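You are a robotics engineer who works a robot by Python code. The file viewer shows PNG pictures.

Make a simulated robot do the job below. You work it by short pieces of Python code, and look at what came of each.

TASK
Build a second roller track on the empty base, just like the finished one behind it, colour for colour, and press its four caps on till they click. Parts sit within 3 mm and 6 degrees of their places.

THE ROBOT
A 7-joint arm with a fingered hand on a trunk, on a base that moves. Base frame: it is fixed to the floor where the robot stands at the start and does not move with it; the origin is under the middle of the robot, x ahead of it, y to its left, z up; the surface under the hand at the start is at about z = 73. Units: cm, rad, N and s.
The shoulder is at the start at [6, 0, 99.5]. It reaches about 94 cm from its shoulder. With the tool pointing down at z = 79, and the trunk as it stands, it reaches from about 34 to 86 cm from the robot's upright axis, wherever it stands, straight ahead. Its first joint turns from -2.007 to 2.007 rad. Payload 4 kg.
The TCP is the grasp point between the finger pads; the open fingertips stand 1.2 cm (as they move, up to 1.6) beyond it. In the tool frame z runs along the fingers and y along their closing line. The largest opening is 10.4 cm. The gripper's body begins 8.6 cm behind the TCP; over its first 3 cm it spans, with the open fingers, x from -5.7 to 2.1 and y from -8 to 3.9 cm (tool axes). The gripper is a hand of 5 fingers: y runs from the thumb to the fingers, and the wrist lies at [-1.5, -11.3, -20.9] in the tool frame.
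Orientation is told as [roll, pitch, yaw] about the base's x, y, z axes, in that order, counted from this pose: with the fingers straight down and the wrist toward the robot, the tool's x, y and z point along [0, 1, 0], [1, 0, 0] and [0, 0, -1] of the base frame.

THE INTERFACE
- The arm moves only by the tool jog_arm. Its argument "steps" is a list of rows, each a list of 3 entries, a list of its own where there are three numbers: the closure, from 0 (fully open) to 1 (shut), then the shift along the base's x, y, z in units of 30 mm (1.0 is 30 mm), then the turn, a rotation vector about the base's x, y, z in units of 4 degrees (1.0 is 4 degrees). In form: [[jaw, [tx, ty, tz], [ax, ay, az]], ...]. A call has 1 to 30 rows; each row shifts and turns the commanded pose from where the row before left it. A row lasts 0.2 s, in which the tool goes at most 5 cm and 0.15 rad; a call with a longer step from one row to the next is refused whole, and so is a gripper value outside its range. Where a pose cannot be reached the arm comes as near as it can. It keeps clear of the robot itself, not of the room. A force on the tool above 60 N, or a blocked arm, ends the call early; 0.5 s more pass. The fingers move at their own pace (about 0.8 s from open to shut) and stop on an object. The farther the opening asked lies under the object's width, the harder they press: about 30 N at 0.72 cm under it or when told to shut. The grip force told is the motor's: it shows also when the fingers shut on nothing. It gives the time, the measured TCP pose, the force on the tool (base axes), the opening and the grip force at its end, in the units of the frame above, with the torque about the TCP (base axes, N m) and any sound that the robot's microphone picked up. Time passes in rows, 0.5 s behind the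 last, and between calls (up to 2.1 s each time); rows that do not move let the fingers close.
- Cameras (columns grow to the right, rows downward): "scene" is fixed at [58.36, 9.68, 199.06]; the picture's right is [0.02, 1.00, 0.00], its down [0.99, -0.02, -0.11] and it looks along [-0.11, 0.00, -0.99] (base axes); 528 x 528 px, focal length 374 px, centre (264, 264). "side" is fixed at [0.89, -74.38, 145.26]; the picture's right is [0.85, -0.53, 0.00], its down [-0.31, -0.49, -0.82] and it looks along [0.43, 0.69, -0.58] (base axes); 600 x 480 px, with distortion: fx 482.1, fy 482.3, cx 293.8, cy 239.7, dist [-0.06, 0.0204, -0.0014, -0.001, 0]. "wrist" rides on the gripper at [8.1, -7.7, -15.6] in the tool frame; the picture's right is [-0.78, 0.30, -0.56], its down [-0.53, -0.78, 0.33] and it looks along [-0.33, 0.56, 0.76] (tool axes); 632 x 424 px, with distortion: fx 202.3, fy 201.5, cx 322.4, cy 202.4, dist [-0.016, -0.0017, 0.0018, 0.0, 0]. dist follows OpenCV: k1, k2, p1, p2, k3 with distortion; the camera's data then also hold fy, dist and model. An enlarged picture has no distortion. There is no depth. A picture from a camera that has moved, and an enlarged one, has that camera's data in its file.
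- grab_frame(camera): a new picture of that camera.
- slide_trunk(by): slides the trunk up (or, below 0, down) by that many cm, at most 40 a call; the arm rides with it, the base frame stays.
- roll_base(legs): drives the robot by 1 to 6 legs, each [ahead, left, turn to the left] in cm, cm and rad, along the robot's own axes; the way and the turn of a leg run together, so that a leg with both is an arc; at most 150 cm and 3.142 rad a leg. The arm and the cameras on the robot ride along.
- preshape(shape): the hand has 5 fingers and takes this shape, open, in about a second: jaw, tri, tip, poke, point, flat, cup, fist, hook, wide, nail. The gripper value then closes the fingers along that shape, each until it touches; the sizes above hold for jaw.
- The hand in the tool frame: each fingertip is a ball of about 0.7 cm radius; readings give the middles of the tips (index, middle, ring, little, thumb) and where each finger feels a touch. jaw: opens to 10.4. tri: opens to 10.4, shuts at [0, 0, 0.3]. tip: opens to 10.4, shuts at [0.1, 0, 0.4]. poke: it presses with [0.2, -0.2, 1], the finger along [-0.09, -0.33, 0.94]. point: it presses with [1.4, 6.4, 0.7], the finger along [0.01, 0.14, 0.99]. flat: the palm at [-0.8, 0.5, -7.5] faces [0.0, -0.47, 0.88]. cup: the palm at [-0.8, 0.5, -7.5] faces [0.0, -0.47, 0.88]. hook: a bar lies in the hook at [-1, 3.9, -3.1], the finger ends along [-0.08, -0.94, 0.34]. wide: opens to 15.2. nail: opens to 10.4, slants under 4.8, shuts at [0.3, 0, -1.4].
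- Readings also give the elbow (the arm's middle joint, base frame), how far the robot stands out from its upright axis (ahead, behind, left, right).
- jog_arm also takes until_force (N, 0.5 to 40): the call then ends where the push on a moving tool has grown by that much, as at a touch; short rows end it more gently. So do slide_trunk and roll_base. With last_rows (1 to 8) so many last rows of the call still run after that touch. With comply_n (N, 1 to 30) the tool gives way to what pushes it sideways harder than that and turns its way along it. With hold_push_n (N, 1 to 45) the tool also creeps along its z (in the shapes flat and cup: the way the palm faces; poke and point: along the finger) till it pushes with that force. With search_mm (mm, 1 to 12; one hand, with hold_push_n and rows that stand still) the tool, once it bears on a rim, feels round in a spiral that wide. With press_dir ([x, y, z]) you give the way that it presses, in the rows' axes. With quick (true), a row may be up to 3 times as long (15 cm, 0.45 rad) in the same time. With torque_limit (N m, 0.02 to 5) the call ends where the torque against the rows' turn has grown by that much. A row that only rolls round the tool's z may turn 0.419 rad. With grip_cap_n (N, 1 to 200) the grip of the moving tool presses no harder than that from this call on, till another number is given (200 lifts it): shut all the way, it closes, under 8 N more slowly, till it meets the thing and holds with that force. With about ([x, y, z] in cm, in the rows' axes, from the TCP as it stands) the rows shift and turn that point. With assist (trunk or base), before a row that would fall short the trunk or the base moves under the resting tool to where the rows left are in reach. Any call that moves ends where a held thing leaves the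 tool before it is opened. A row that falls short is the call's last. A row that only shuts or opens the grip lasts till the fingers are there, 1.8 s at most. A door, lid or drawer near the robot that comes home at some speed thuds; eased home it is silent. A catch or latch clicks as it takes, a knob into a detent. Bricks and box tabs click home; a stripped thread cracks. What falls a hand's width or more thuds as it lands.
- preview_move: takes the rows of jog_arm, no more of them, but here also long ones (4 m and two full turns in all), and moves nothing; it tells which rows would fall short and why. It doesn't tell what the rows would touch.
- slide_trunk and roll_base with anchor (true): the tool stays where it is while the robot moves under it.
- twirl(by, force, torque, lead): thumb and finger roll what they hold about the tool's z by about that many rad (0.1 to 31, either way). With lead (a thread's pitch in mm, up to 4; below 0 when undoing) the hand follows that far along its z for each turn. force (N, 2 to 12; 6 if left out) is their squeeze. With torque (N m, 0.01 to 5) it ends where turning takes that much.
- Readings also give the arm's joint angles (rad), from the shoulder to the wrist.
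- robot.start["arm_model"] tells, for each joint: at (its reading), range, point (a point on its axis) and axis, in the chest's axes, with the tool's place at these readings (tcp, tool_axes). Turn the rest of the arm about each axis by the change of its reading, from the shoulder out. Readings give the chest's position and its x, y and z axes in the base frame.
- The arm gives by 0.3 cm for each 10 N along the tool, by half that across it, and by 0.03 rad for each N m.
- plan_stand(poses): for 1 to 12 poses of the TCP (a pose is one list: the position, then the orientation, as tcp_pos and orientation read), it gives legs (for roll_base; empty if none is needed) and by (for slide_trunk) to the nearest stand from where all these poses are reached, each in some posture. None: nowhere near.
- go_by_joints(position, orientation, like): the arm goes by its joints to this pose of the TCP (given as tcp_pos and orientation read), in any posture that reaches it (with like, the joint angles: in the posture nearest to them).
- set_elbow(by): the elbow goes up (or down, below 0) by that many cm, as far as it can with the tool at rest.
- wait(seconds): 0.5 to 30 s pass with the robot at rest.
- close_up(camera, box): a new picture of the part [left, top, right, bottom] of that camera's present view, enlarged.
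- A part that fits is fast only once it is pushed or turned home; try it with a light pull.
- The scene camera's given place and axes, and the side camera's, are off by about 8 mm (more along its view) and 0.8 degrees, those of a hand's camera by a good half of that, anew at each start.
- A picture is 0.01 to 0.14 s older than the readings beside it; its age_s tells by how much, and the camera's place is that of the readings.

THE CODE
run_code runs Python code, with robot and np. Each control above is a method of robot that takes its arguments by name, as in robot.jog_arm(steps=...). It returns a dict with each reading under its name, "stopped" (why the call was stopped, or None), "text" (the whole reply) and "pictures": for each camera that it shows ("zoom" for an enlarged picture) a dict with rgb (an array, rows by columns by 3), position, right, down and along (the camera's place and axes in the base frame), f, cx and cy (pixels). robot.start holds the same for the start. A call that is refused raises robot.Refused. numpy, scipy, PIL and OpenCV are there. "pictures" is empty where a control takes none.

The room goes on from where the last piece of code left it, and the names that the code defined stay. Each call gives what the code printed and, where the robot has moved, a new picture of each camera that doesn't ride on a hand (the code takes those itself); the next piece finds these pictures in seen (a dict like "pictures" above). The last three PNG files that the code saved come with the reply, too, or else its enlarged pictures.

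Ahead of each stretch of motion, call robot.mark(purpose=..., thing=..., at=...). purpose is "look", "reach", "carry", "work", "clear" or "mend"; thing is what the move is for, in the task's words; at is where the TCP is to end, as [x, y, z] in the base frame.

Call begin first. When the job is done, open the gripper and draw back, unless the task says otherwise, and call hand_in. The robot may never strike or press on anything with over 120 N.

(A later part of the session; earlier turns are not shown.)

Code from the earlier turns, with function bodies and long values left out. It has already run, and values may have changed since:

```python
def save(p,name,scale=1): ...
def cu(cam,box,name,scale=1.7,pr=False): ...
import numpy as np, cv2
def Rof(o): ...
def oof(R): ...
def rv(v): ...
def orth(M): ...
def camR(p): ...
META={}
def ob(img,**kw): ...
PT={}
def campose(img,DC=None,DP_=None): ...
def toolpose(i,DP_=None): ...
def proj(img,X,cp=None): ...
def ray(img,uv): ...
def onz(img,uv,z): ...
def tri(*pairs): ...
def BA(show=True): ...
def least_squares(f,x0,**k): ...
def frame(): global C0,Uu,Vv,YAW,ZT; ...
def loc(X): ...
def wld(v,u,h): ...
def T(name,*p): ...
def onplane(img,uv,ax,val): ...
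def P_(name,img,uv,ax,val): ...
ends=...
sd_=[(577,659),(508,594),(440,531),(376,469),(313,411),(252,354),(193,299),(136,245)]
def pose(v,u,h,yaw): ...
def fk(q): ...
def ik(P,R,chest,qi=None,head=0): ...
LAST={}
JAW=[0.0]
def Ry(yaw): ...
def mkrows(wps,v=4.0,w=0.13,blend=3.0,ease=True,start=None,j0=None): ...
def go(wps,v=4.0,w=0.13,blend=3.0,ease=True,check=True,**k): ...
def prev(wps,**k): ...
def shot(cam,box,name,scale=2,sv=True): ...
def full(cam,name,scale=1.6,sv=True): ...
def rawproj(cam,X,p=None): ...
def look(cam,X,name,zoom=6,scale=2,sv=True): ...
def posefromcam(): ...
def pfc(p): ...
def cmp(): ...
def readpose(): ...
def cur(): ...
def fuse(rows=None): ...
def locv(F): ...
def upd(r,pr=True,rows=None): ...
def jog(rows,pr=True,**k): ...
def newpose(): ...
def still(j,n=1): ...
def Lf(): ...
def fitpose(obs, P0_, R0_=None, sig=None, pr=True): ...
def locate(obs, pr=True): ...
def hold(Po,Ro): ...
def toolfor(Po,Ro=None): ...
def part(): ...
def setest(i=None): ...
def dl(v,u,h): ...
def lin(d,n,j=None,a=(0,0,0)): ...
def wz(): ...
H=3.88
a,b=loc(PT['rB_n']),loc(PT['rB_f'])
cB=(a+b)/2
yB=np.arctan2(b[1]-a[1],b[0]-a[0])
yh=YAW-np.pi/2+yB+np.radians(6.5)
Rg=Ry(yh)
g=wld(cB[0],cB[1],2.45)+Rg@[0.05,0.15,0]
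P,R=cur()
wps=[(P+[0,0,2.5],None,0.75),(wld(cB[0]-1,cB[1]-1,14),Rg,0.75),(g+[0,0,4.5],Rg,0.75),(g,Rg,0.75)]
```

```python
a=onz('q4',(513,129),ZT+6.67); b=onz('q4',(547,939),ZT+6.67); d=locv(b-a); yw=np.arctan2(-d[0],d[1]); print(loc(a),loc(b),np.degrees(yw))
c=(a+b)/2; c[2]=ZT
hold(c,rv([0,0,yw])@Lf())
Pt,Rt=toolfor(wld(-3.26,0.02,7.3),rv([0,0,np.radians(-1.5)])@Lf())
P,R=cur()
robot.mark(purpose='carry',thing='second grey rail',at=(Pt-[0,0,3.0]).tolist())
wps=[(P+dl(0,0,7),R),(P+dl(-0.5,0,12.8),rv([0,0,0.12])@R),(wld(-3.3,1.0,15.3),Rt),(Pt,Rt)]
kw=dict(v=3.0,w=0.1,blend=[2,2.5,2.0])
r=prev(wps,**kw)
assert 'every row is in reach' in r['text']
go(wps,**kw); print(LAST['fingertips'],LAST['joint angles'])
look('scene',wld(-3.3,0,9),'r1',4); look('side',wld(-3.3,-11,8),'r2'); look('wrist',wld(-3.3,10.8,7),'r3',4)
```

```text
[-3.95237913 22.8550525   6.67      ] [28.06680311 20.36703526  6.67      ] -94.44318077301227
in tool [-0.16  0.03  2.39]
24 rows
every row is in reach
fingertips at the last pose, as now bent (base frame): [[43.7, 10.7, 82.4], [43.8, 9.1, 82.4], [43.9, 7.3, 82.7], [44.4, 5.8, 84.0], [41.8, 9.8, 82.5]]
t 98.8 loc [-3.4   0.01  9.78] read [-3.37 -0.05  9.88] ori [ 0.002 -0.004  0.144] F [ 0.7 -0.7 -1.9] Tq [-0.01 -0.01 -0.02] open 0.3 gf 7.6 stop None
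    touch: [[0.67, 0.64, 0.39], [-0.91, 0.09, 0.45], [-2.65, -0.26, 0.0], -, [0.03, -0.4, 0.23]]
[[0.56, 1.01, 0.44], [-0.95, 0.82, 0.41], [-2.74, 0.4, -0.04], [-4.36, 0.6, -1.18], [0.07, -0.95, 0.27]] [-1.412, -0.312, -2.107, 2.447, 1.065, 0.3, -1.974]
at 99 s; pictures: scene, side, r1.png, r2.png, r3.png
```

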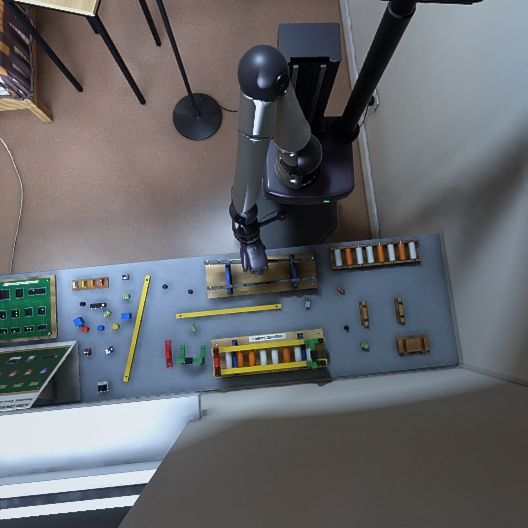

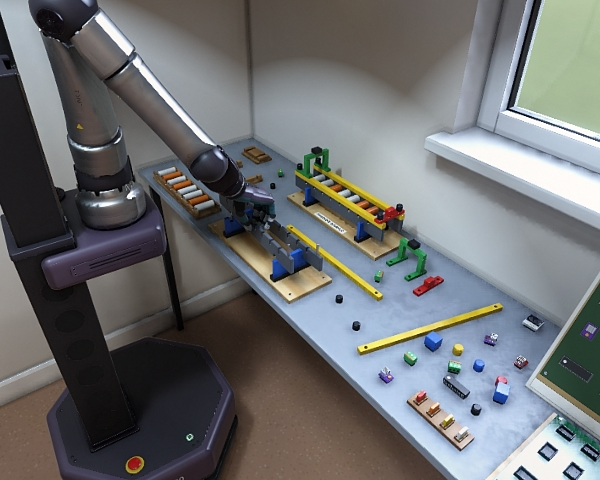

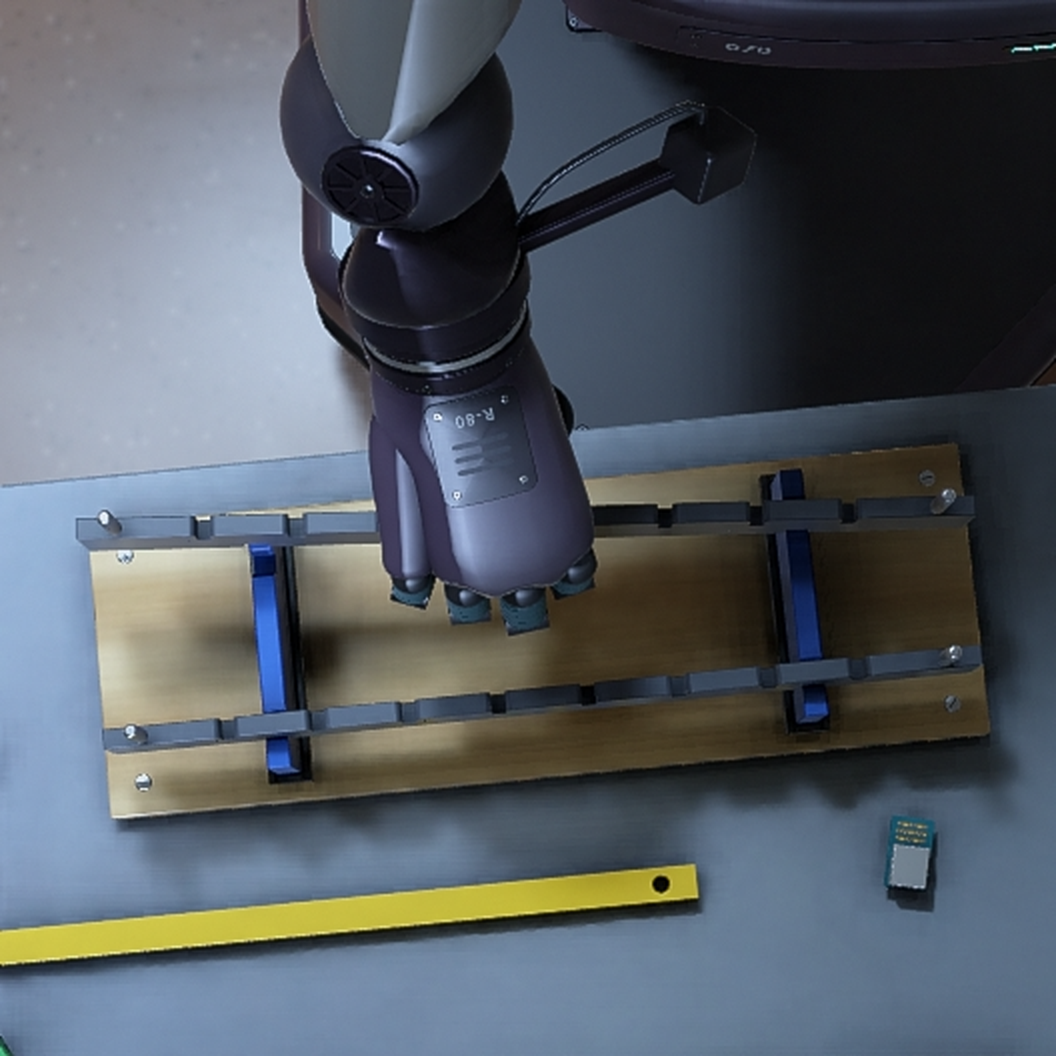

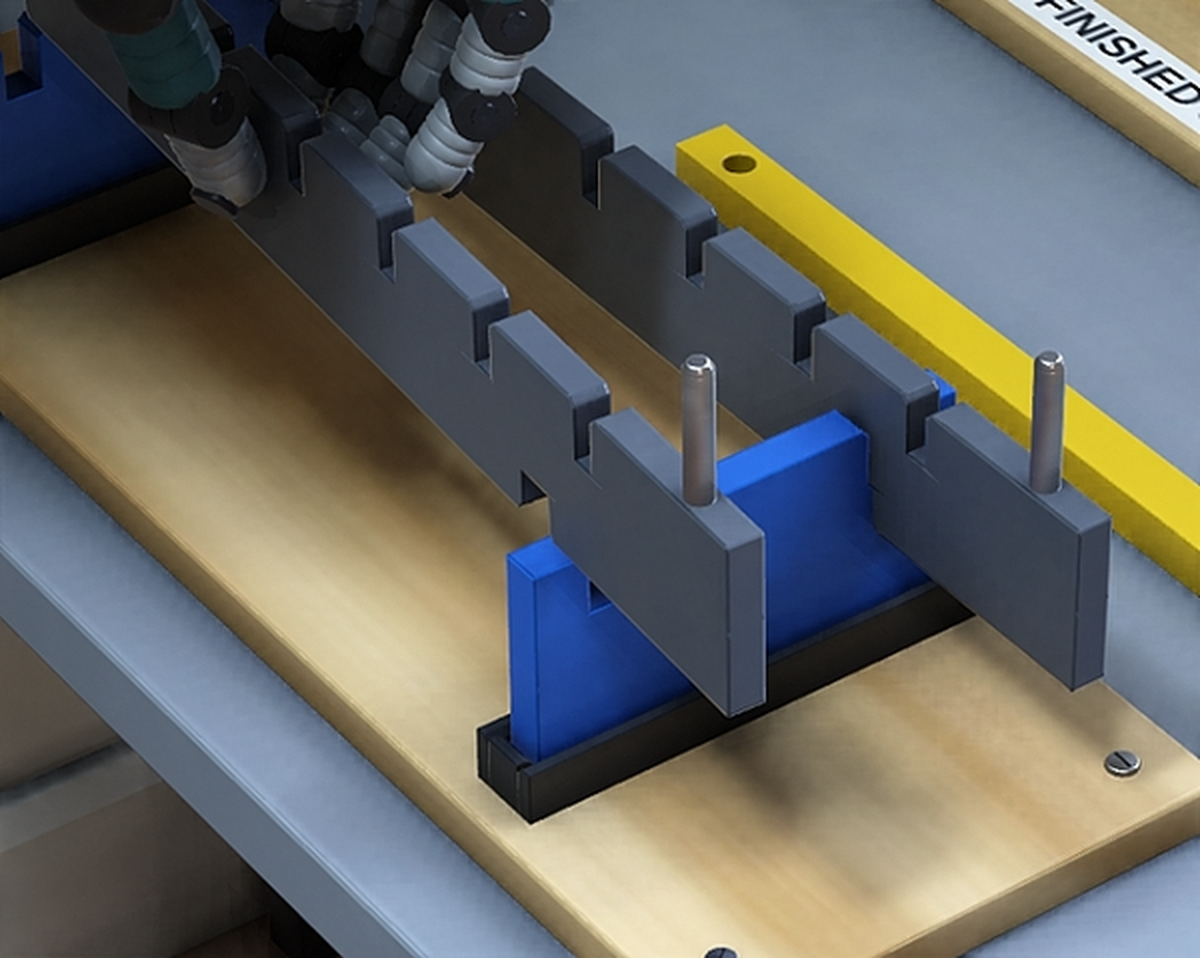

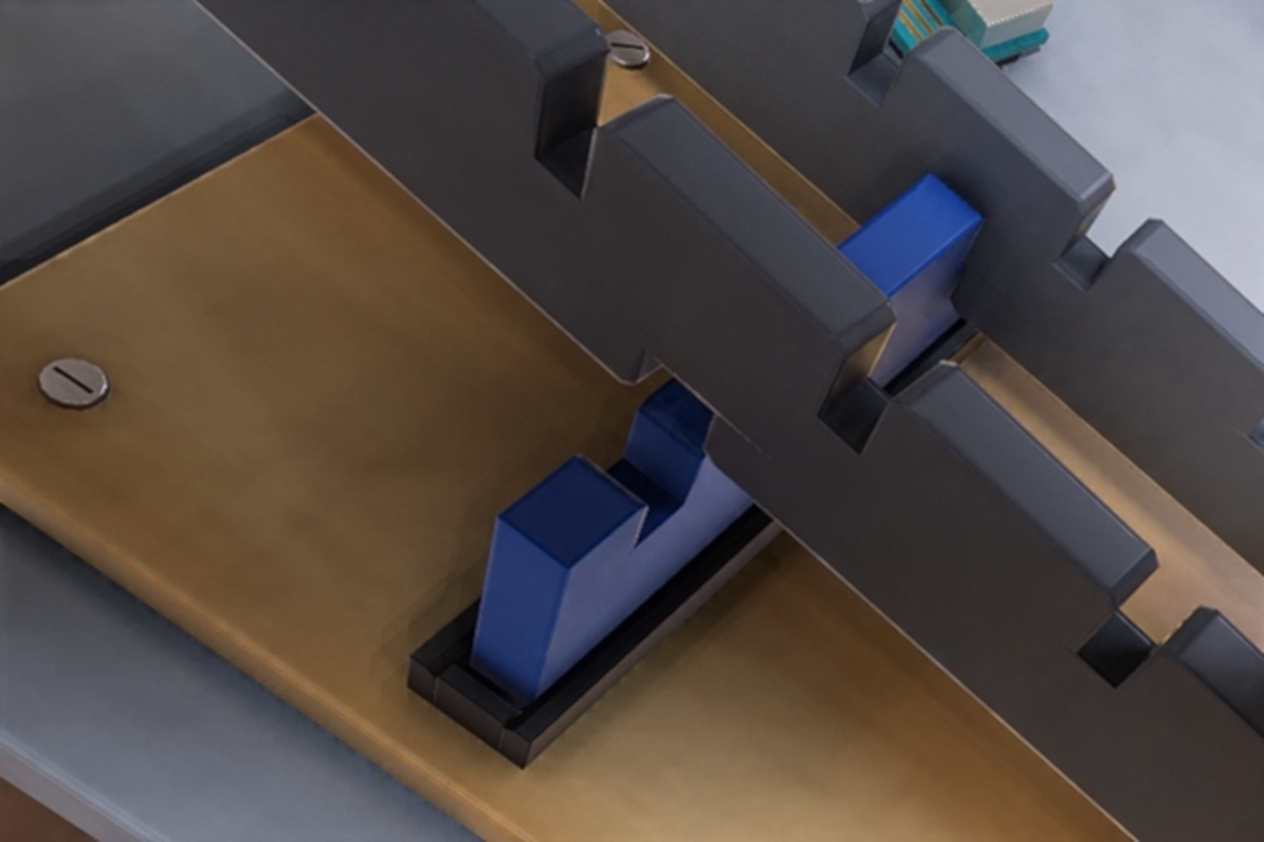

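```python
locate([('r1','T1',(437,416)),('r1','T2',(504,399)),('r1','T3',(457,495)),('r1','T4',(523,479)),('r3','b_nl',(74,382)),('r3','b_fl',(626,48)),('r3','kLa',(524,768))])
Po,Ro=fitpose([('r1',(0,-16,6.67),(104,517)),('r1',(0,16,6.67),(949,495)),('r2',(0,-16,6.67),(699,361)),('r2',(-.4,-17.5,H),(727,549)),('r2',(.4,-17.5,H),(765,533)),('r2',(-.4,-17.5,0),(729,717)),('r2',(.4,-17.5,0),(766,700)),
 ('r3',(-.4,12.9,2.55),(534,158)),('r3',(-.4,12.3,2.55),(581,198)),('r3',(-.4,9.3,2.55),(817,416)),('r3',(-.4,8.7,2.55),(860,453)),('r3',(-.4,5.7,2.55),(1076,652)),('r3',(-.4,5.1,2.55),(1115,688))],wld(-3.3,0,7.3))
hold(Po,Ro)
for m in [(0,-10.8,0.95),(0,10.8,0.95)]: print(loc(Po+Ro@m).round(2))
T('railA right pin',('r1',(130,732)),('r2',(1049,358))); P_('railA left pin','r1',(955,653),2,10.95)
Pt,Rt=toolfor(wld(-3.26,0.0,6.85))
r=prev([(Pt,Rt),(Pt-[0,0,2.8],Rt)],v=0.4,w=0.02,blend=0)
assert 'every row is in reach' in r['text']
go([(Pt,Rt)],v=0.4,w=0.02); print(LAST['fingertips'],LAST['joint angles'])
look('scene',wld(-3.3,0,9),'r4',4); look('side',wld(-3.3,-11,8),'r5'); look('wrist',wld(-3.3,10.8,7),'r6',4)
```

```text
hand [-3.41  0.03  9.77] moved [-0.    0.01 -0.01] [ 0.0006 -0.0002 -0.001 ] res [ 0.  1.  1. -0. -0.  0.  1.  0.  1. -0.  0.  1. -2. -1.]
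part at [-3.44 -0.11  7.33] tilt deg (about v,u,z) [-0.57 -0.28 -3.86] sd [0.03 0.01 0.04] [0.11 0.45 0.06]
  res [ 0.  1. -2. -0. -1.  4. -0. -4.  0. -3. -0.  1.  1.  2. -1. -3.  1.  2. -1. -2.  1.  2. -1. -1.  1.  1.]
in tool [-0.14 -0.06  2.44]
[ -4.17 -10.87   8.38]
[-2.72 10.68  8.17]
railA right pin [  3.36 -16.08  10.96] [0.029, 0.029]
railA left pin [ 3.43 15.95 10.95]
13 rows
would fall short: row 9, 10 (row 9: joint 2, 3 at its end (1 is at the shoulder); short by 0.3 cm and 0.0 rad; another posture of the arm reaches the last pose; with assist the robot looks for a place from which the rows are in reach)
fingertips at the last pose, as now bent (base frame): [[43.8, 10.9, 79.1], [44.1, 9.3, 79.1], [44.2, 7.5, 79.5], [44.8, 6.0, 80.7], [42.0, 9.8, 79.2]]
Traceback (most recent call last):
  File "code63", line 10, in <module>
    assert 'every row is in reach' in r['text']
           ^^^^^^^^^^^^^^^^^^^^^^^^^^^^^^^^^^^^
AssertionError
at 99 s; pictures: scene, side
```

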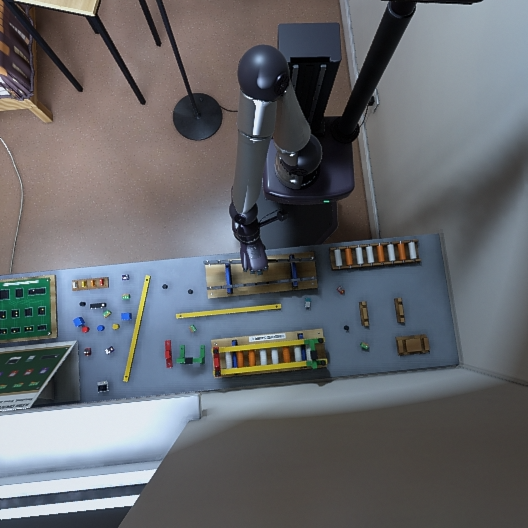

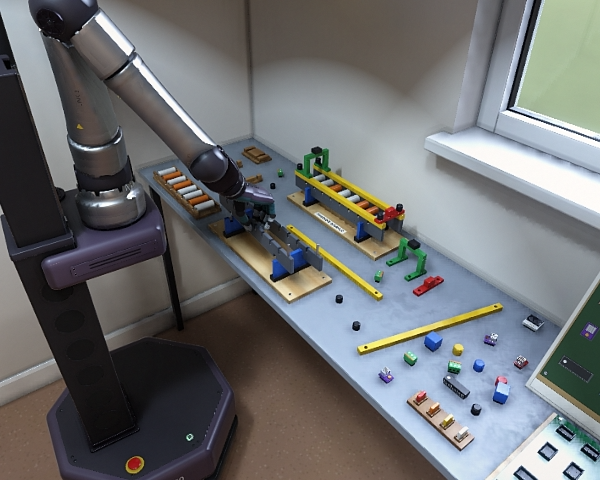

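```python
Pt,Rt=toolfor(wld(-3.26,-0.04,6.95))
r=prev([(Pt,Rt)],v=0.4,w=0.02)
assert 'every row is in reach' in r['text']
go([(Pt,Rt)],v=0.4,w=0.02); print(LAST['fingertips'],LAST['joint angles'])
look('scene',wld(-3.3,0,9),'r4',4); look('side',wld(-3.3,-11,8),'r5'); look('wrist',wld(-3.3,10.8,7),'r6',4)
```

```text
6 rows
every row is in reach
fingertips at the last pose, as now bent (base frame): [[43.8, 10.8, 82.0], [44.0, 9.2, 82.0], [44.2, 7.5, 82.4], [44.8, 6.0, 83.6], [42.0, 9.8, 82.1]]
t 100.6 loc [-3.25  0.09  9.4 ] read [-3.28  0.02  9.44] ori [ 0.013 -0.001  0.211] F [ 0.5  0.8 -0.5] Tq [0.01 0.03 0.02] open 0.3 gf 8.3 stop None
    touch: [[0.65, 0.55, 0.43], [-0.88, 0.26, 0.43], [-2.63, -0.17, -0.02], -, [0.0, -0.39, 0.25]]
[[0.56, 1.01, 0.44], [-0.95, 0.82, 0.41], [-2.74, 0.4, -0.04], [-4.36, 0.6, -1.18], [0.07, -0.95, 0.27]] [-1.543, -0.309, -2.253, 2.419, 1.042, 0.374, -2.011]
at 101 s; pictures: scene, side, r4.png, r5.png, r6.png
```

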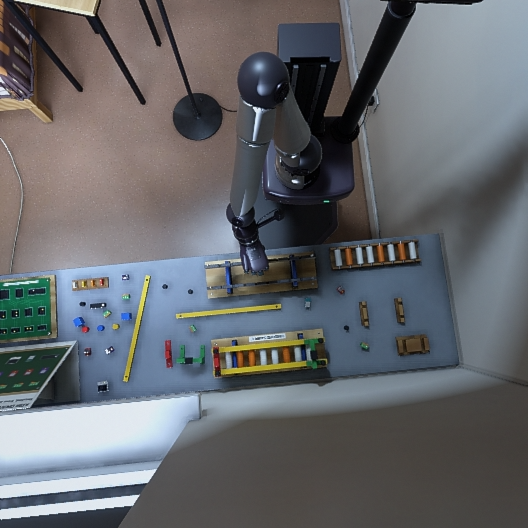

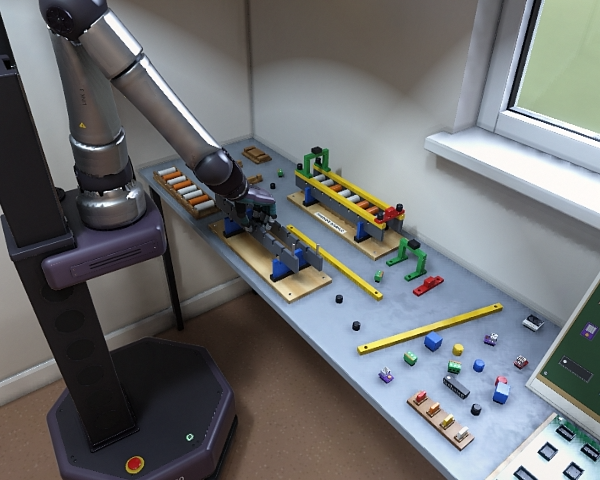

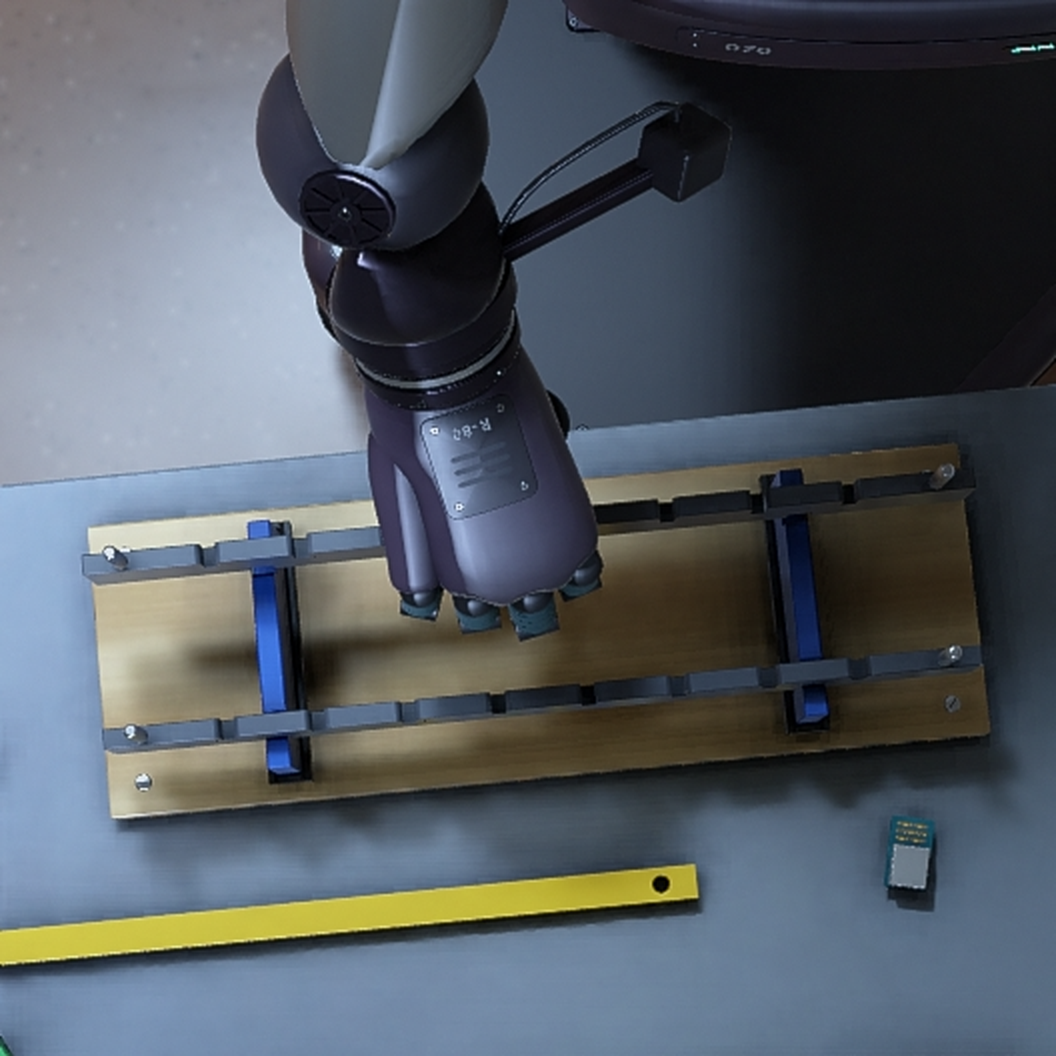

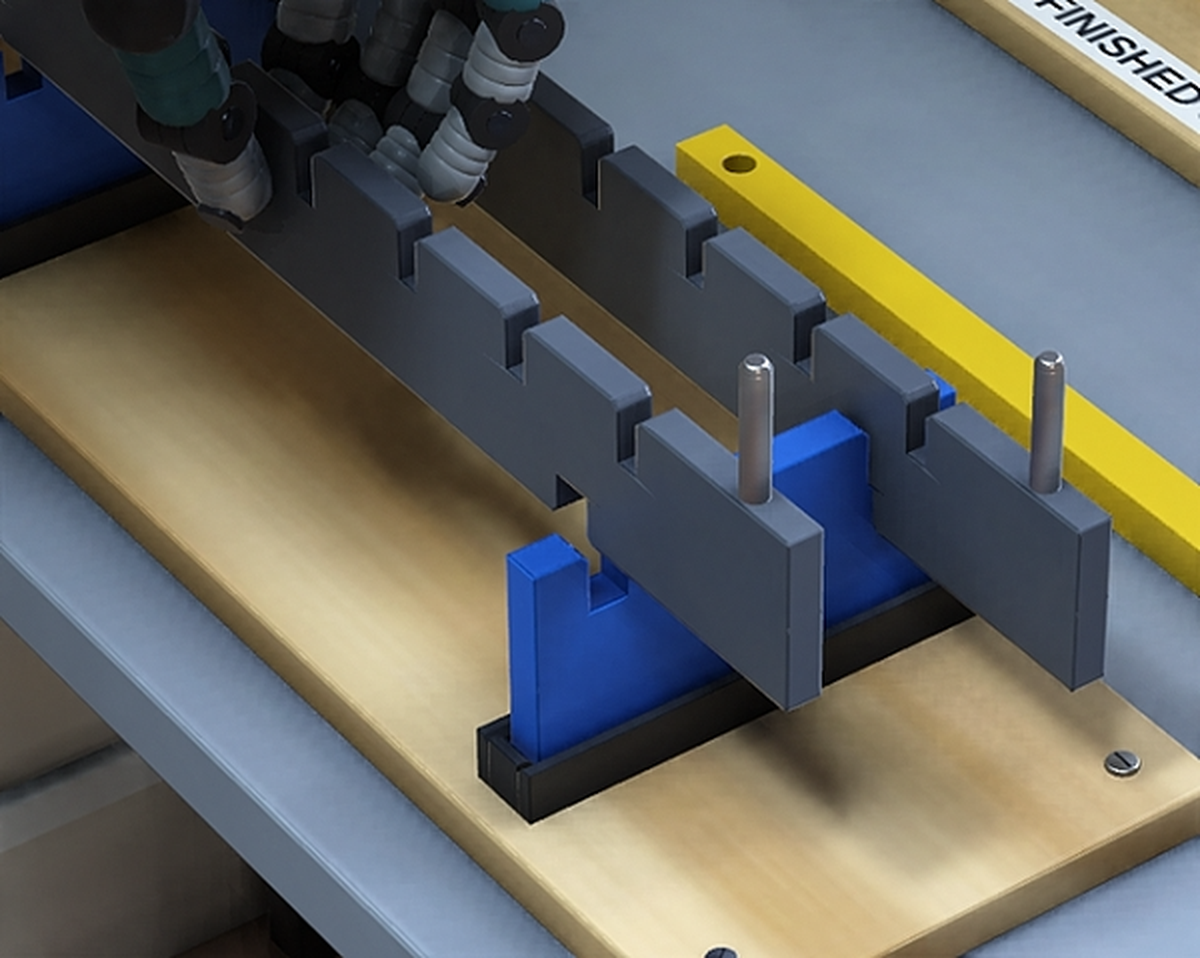

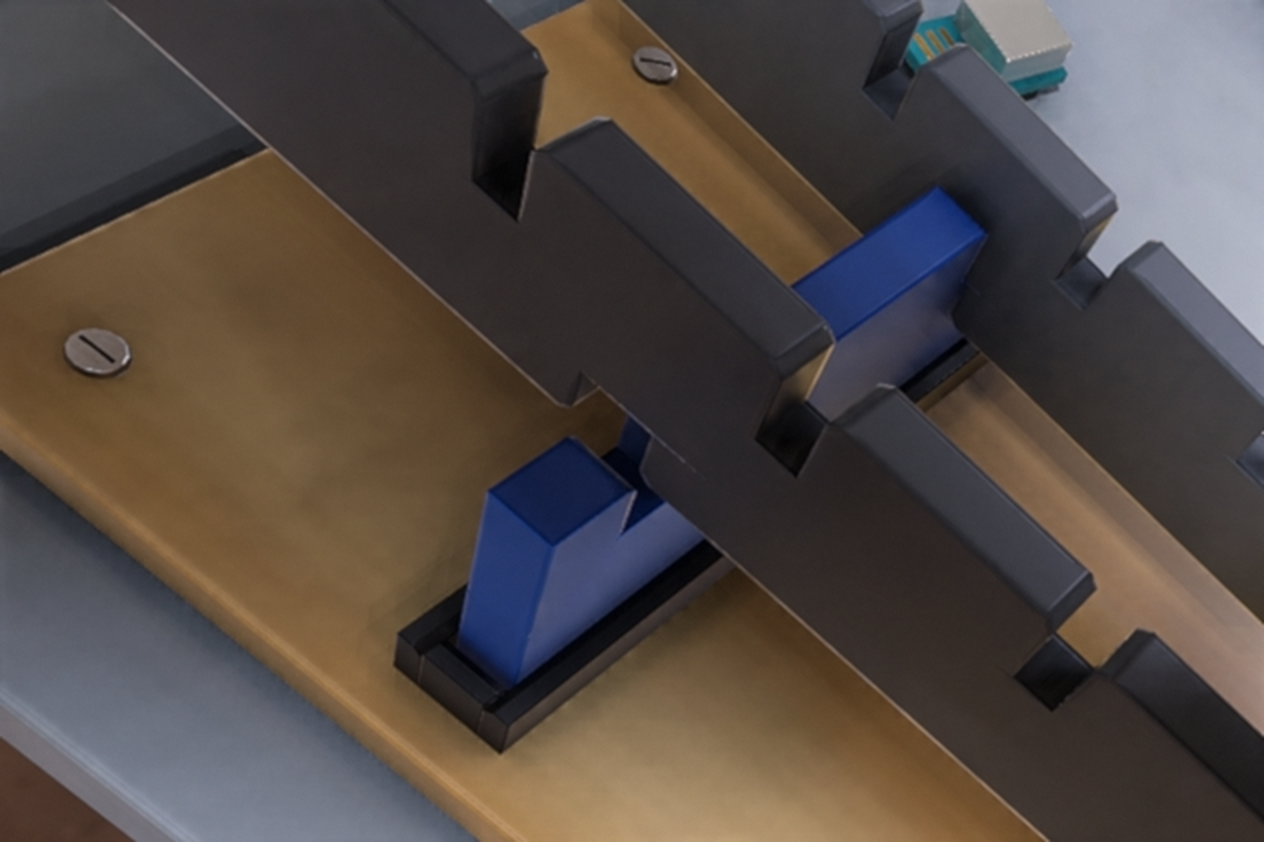

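```python
locate([('r4','T1',(435,430)),('r4','T2',(500,408)),('r4','T3',(459,507)),('r4','T4',(524,485)),('r6','b_nl',(97,352)),('r6','b_fl',(655,65)),('r6','kLa',(501,752))])
Po,Ro=fitpose([('r4',(0,-16,6.67),(109,552)),('r4',(0,16,6.67),(947,471)),('r5',(0,-16,6.67),(756,360)),('r5',(-.4,-17.5,H),(788,545)),('r5',(.4,-17.5,H),(823,529)),('r5',(-.4,-17.5,0),(786,711)),('r5',(.4,-17.5,0),(821,694)),
 ('r6',(-.4,12.9,2.55),(471,180)),('r6',(-.4,12.3,2.55),(517,221)),('r6',(-.4,9.3,2.55),(755,439)),('r6',(-.4,8.7,2.55),(797,477)),('r6',(-.4,5.7,2.55),(1014,676)),('r6',(-.4,5.1,2.55),(1052,711))],wld(-3.3,0,7.0))
hold(Po,Ro)
e=[loc(Po+Ro@m) for m in [(0,-10.8,0.95),(0,10.8,0.95)]]; print(np.round(e,2))
if max(abs(e[0][0]+3.26),abs(e[1][0]+3.26))<0.1 and abs(loc(Po)[1]+0.03)<0.1:
    upd(robot.slide_trunk(by=-2.85,until_force=5)); print(loc(part()[0]))
    look('scene',wld(-3.3,0,9),'r7',4); look('side',wld(-3.3,-11,8),'r8'); look('wrist',wld(-3.3,10.8,7),'r9',4)
```

```text
hand [-3.31  0.13  9.34] moved [-0.06  0.04 -0.06] [-0.0004  0.0003  0.0006] res [-1.  0.  0. -0. -0. -1. -0.  1.  1.  0. -1. -0. -1.  1.]
part at [-3.36  0.01  6.92] tilt deg (about v,u,z) [-0.1   0.22  0.14] sd [0.03 0.02 0.04] [0.11 0.47 0.07]
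  res [ 0.  0. -1. -1. -0.  4. -1. -4.  1. -4. -0.  1.  0.  2. -1. -2.  2.  2. -2. -2.  1.  1. -1. -2.  2.  1.]
in tool [-0.14 -0.07  2.42]
[[ -3.33 -10.79   7.89]
 [ -3.38  10.81   7.85]]
at 101 s; pictures: none, as the robot has not moved
```

```python
jog(lin(dl(0.11,-0.03,-0.1),2))
upd(robot.slide_trunk(by=-2.75,until_force=5)); print(loc(part()[0]))
look('scene',wld(-3.3,0,9),'r7',4); look('side',wld(-3.3,-11,8),'r8'); look('wrist',wld(-3.3,10.8,7),'r9',4)
```

```text
t 101.4 loc [-3.2   0.07  9.28] read [-3.19  0.01  9.37] ori [0.013 0.    0.212] F [ 0.5  0.8 -1. ] Tq [0.02 0.03 0.01] open 0.3 gf 7.9 stop None
    touch: [[0.7, 0.63, 0.4], [-0.91, 0.17, 0.36], [-2.53, -0.23, 0.0], -, [0.02, -0.4, 0.28]]
t 103.8 loc [-3.18  0.05  6.77] read [-3.16  0.08  6.73] ori [ 0.013 -0.     0.213] F [-1.7  0.1  2. ] Tq [-0.01  0.01  0.02] open 0.34 gf 8.3 stop None
    touch: [[0.7, 0.6, 0.36], [-0.93, 0.16, 0.37], [-2.63, -0.19, -0.04], -, [0.04, -0.55, 0.26]]
[-3.22278727 -0.06870025  4.34724608]
at 104 s; pictures: scene, side, r7.png, r8.png, r9.png
```

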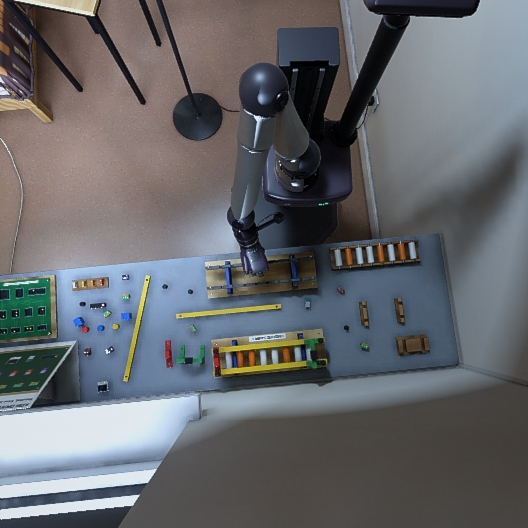

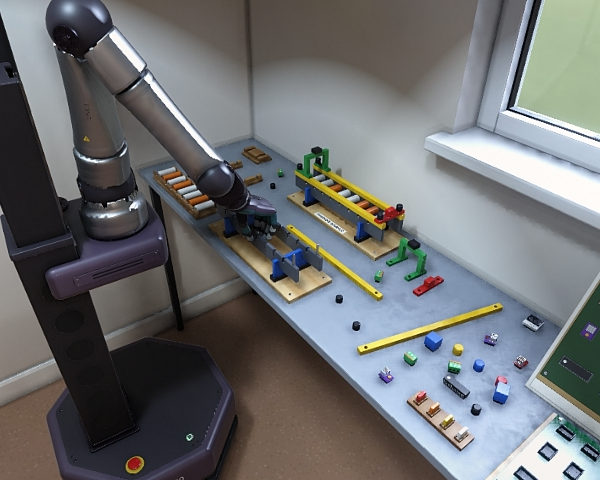

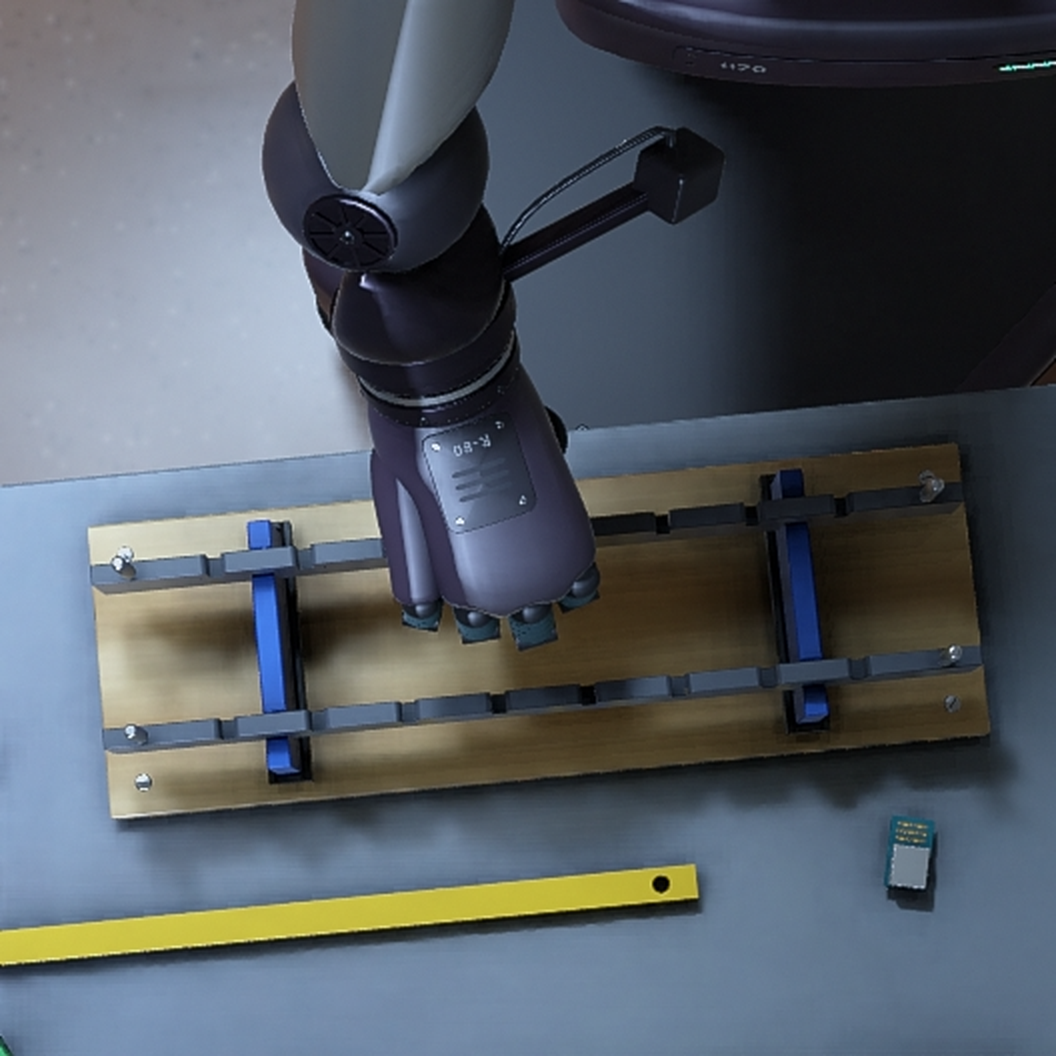

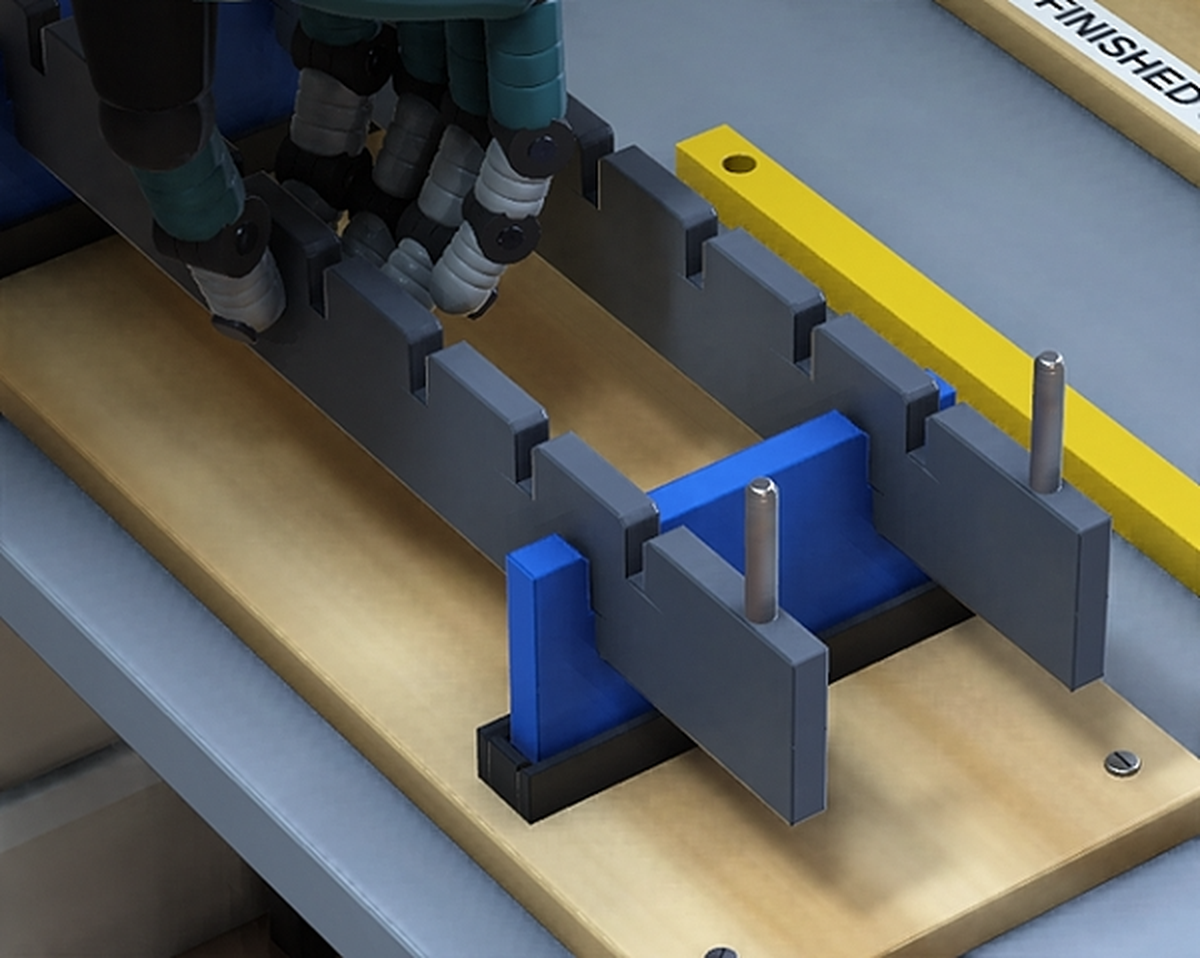

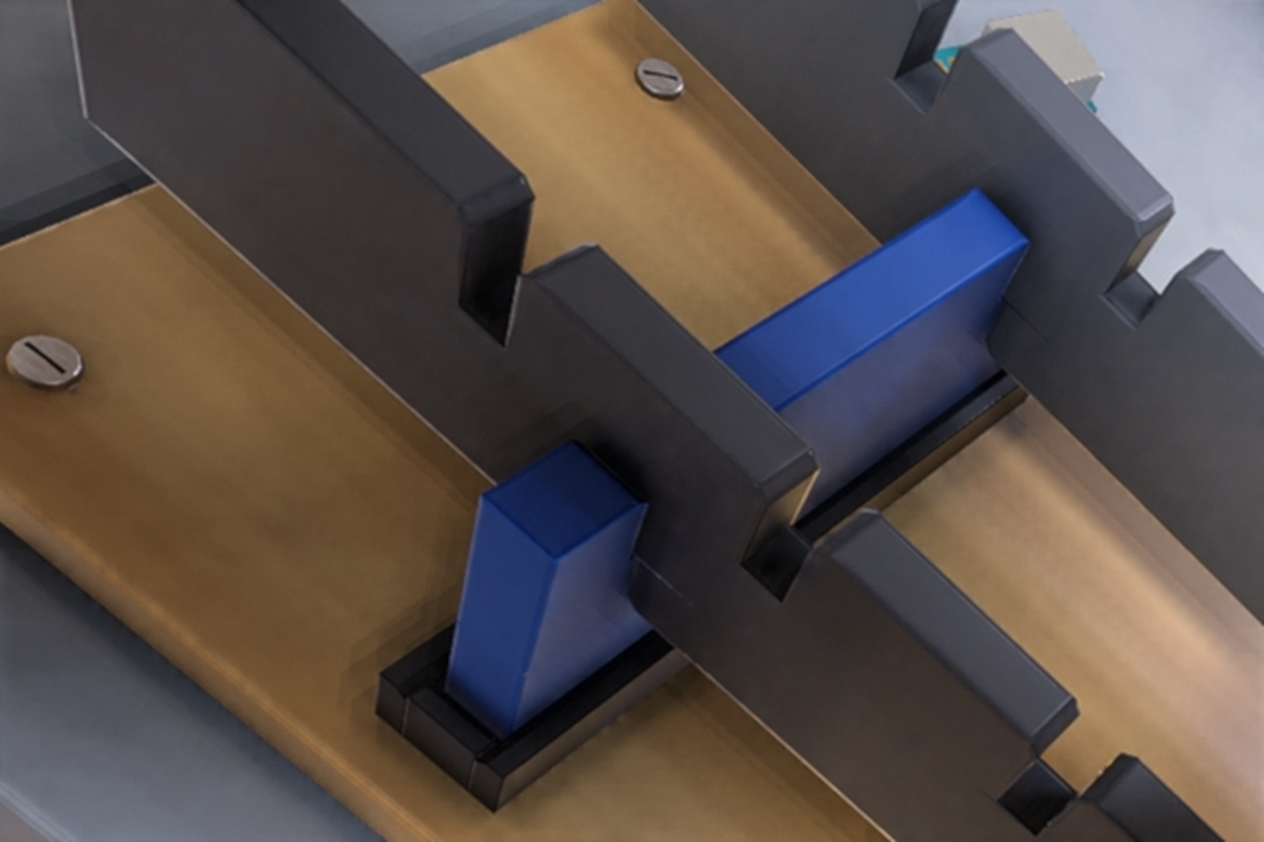

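```python
def TT(name,*p):
    X,e=tri(*p); tp=toolpose(META[p[0][0]]['pose']); print(name,(tp[1].T@(X-tp[0])).round(2),e)
TT('index DIP hub',('j2',(770,186)),('j3',(490,507))); TT('index PIP hub',('j2',(884,70)),('j3',(468,420))); TT('thumb IP hub',('j2',(680,680)),('j3',(636,550)))
TT('index DIP hub jaw',('g4',(893,231)),('g2',(472,569))); TT('thumb IP hub jaw',('g4',(787,710)),('g2',(621,614)))
def tplane(name,img,uv,ax,val):
    t,d=ray(img,uv); P,R=toolpose(META[img]['pose']); t=R.T@(t-P); d=R.T@d; print(name,(t+d*(val-t[ax])/d[ax]).round(2))
tplane('ring low','k5',(700,227),0,-2.6); tplane('little low','k5',(750,190),0,-3.8); tplane('ring low','k2',(715,168),0,-2.6); tplane('little low','k2',(755,124),0,-3.8)
tplane('thumb low','j3',(645,630),0,0.0); tplane('thumb nail','p8',(240,352),0,0.0)
T('rail B right pin',('r7',(117,562)),('r8',(761,486)))
for n in ['ax6','ax7','ax8']: print(loc(PT[n]).round(2))
RK=[]
for e,s in zip(ends,sd_):
    a=onz('c8',e[0],ZT+2.15); b=onz('c8',e[1],ZT+2.15); RK.append(loc((a+b)/2)); print(loc(a).round(2),loc(b).round(2))
P_('rack floor corner','b6',(620,752),0,-6.9); T('rack floor',('b6',(620,752)),('c2',(770,272)))
for uv in [(29,422),(102,418),(53,611),(123,607)]: P_('roller corner','c8',uv,2,2.15)
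```

```text
index DIP hub [ 1.56  3.27 -0.79] [0.009, 0.009]
index PIP hub [ 1.72  3.92 -3.28] [0.011, 0.011]
thumb IP hub [ 0.79 -3.54 -1.7 ] [0.039, 0.039]
index DIP hub jaw [ 1.34  3.26 -0.89] [0.037, 0.037]
thumb IP hub jaw [ 0.8  -3.47 -1.7 ] [0.048, 0.048]
ring low [-2.6  -0.39 -3.7 ]
little low [-3.8  -0.17 -4.23]
ring low [-2.6  -1.21 -4.36]
little low [-3.8  -0.95 -4.9 ]
thumb low [ 0.   -2.45  1.37]
thumb nail [ 0.   -1.09  1.56]
rail B right pin [ -3.24 -16.07  10.98] [0.006, 0.006]
[ 0.69 44.36  2.17]
[ 0.68 47.94  2.17]
[ 0.7  51.53  2.18]
[-6.68 26.35  2.15] [ 0.71 26.35  2.15]
[-6.69 30.04  2.15] [ 0.72 29.98  2.15]
[-6.69 33.64  2.15] [ 0.7  33.53  2.15]
[-6.69 37.22  2.15] [ 0.71 37.11  2.15]
[-6.71 40.84  2.15] [ 0.69 40.73  2.15]
[-6.71 44.42  2.15] [ 0.7  44.35  2.15]
[-6.71 48.01  2.15] [ 0.71 47.94  2.15]
[-6.71 51.61  2.15] [ 0.75 51.56  2.15]
rack floor corner [-6.9  23.9   0.82]
rack floor [-6.93 23.94  0.82] [0.041, 0.041]
roller corner [-5.75 25.36  2.15]
roller corner [-5.66 27.41  2.15]
roller corner [-0.38 25.38  2.15]
roller corner [-0.3  27.34  2.15]
at 104 s; pictures: none, as the robot has not moved
```

```python
robot.mark(purpose='clear',thing='second grey rail',at=(cur()[0]+[0,0,11]).tolist())
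jog(still(0.75,1))
upd(robot.slide_trunk(by=11))
robot.mark(purpose='reach',thing='first roller',at=wld(-3,51.7,2.6).tolist())
upd(robot.roll_base(legs=[[-8,0,0]])); print(LAST['robot x, y, heading'],LAST['chest position'])
upd(robot.preshape(shape='tri')); JAW[0]=0.0
y9=YAW+np.pi/2
TB=np.radians(12)
Rp=rv(-TB*Vv)@Ry(y9); print('tool z',locv(Rp[:,2]).round(2))
RC=np.array([0,-0.12,0.45])
def rackpose(k): return wld(-3.0,26.37+3.6*k,2.17)-Rp@RC
g=rackpose(7); back=-Rp[:,2]
wps=[(wld(-5,25,17),rv([0,0,-0.5])@Rp,0.4),(g+back*9,Rp,0.75),(g+back*2.5,Rp,0.75)]
r=prev(wps,blend=[10,3]); look('scene',wld(0,0,7),'s1',4)
```

```text
t 105.1 loc [-3.16  0.06  6.7 ] read [-3.15  0.02  6.67] ori [ 0.012 -0.     0.213] F [-0.3  0.4  0.3] Tq [0.   0.02 0.  ] open 2.57 gf 0.1 stop None
    mean force: [-0.16, -0.06, 0.94]
t 107.0 loc [-3.15 -0.03 17.52] read [-3.13 -0.04 17.61] ori [0.013 0.    0.213] F [ 0.1 -0.2  0.9] Tq [-0.03  0.01  0.  ] open 2.61 gf 0.2 stop None
t 108.4 loc [-11.22   0.58  17.59] read [-11.15   0.59  17.56] ori [0.013 0.    0.214] F [-0.3  0.1  0.3] Tq [0.01 0.02 0.02] open 2.61 gf 0.2 stop None
[1.04, 21.82, 0.004] [0.92, 21.85, 107.76]
t 109.3 loc [-11.24   0.58  17.59] read [-11.17   0.59  17.56] ori [0.013 0.    0.214] F [-0.4  0.1  0.5] Tq [-0.03  0.01  0.01] open 9.65 gf 0.1 stop None
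tool z [-0.   -0.21 -0.98]
18 rows
would fall short: row 5, 6, 7, 8, 9, 10, 11, 12, 13, 14, 15, 16, 17, 18 (row 5: joint 1, 2 at its end (1 is at the shoulder); short by 2.1 cm and 0.07 rad; another posture of the arm reaches the last pose; with assist the robot looks for a place from which the rows are in reach)
fingertips at the last pose, as now bent (base frame): [[38.2, 67.6, 76.5], [39.9, 67.8, 76.4], [41.9, 62.7, 83.5], [43.0, 62.8, 84.1], [39.9, 56.3, 79.1]]
at 112 s; pictures: scene, side, s1.png
```

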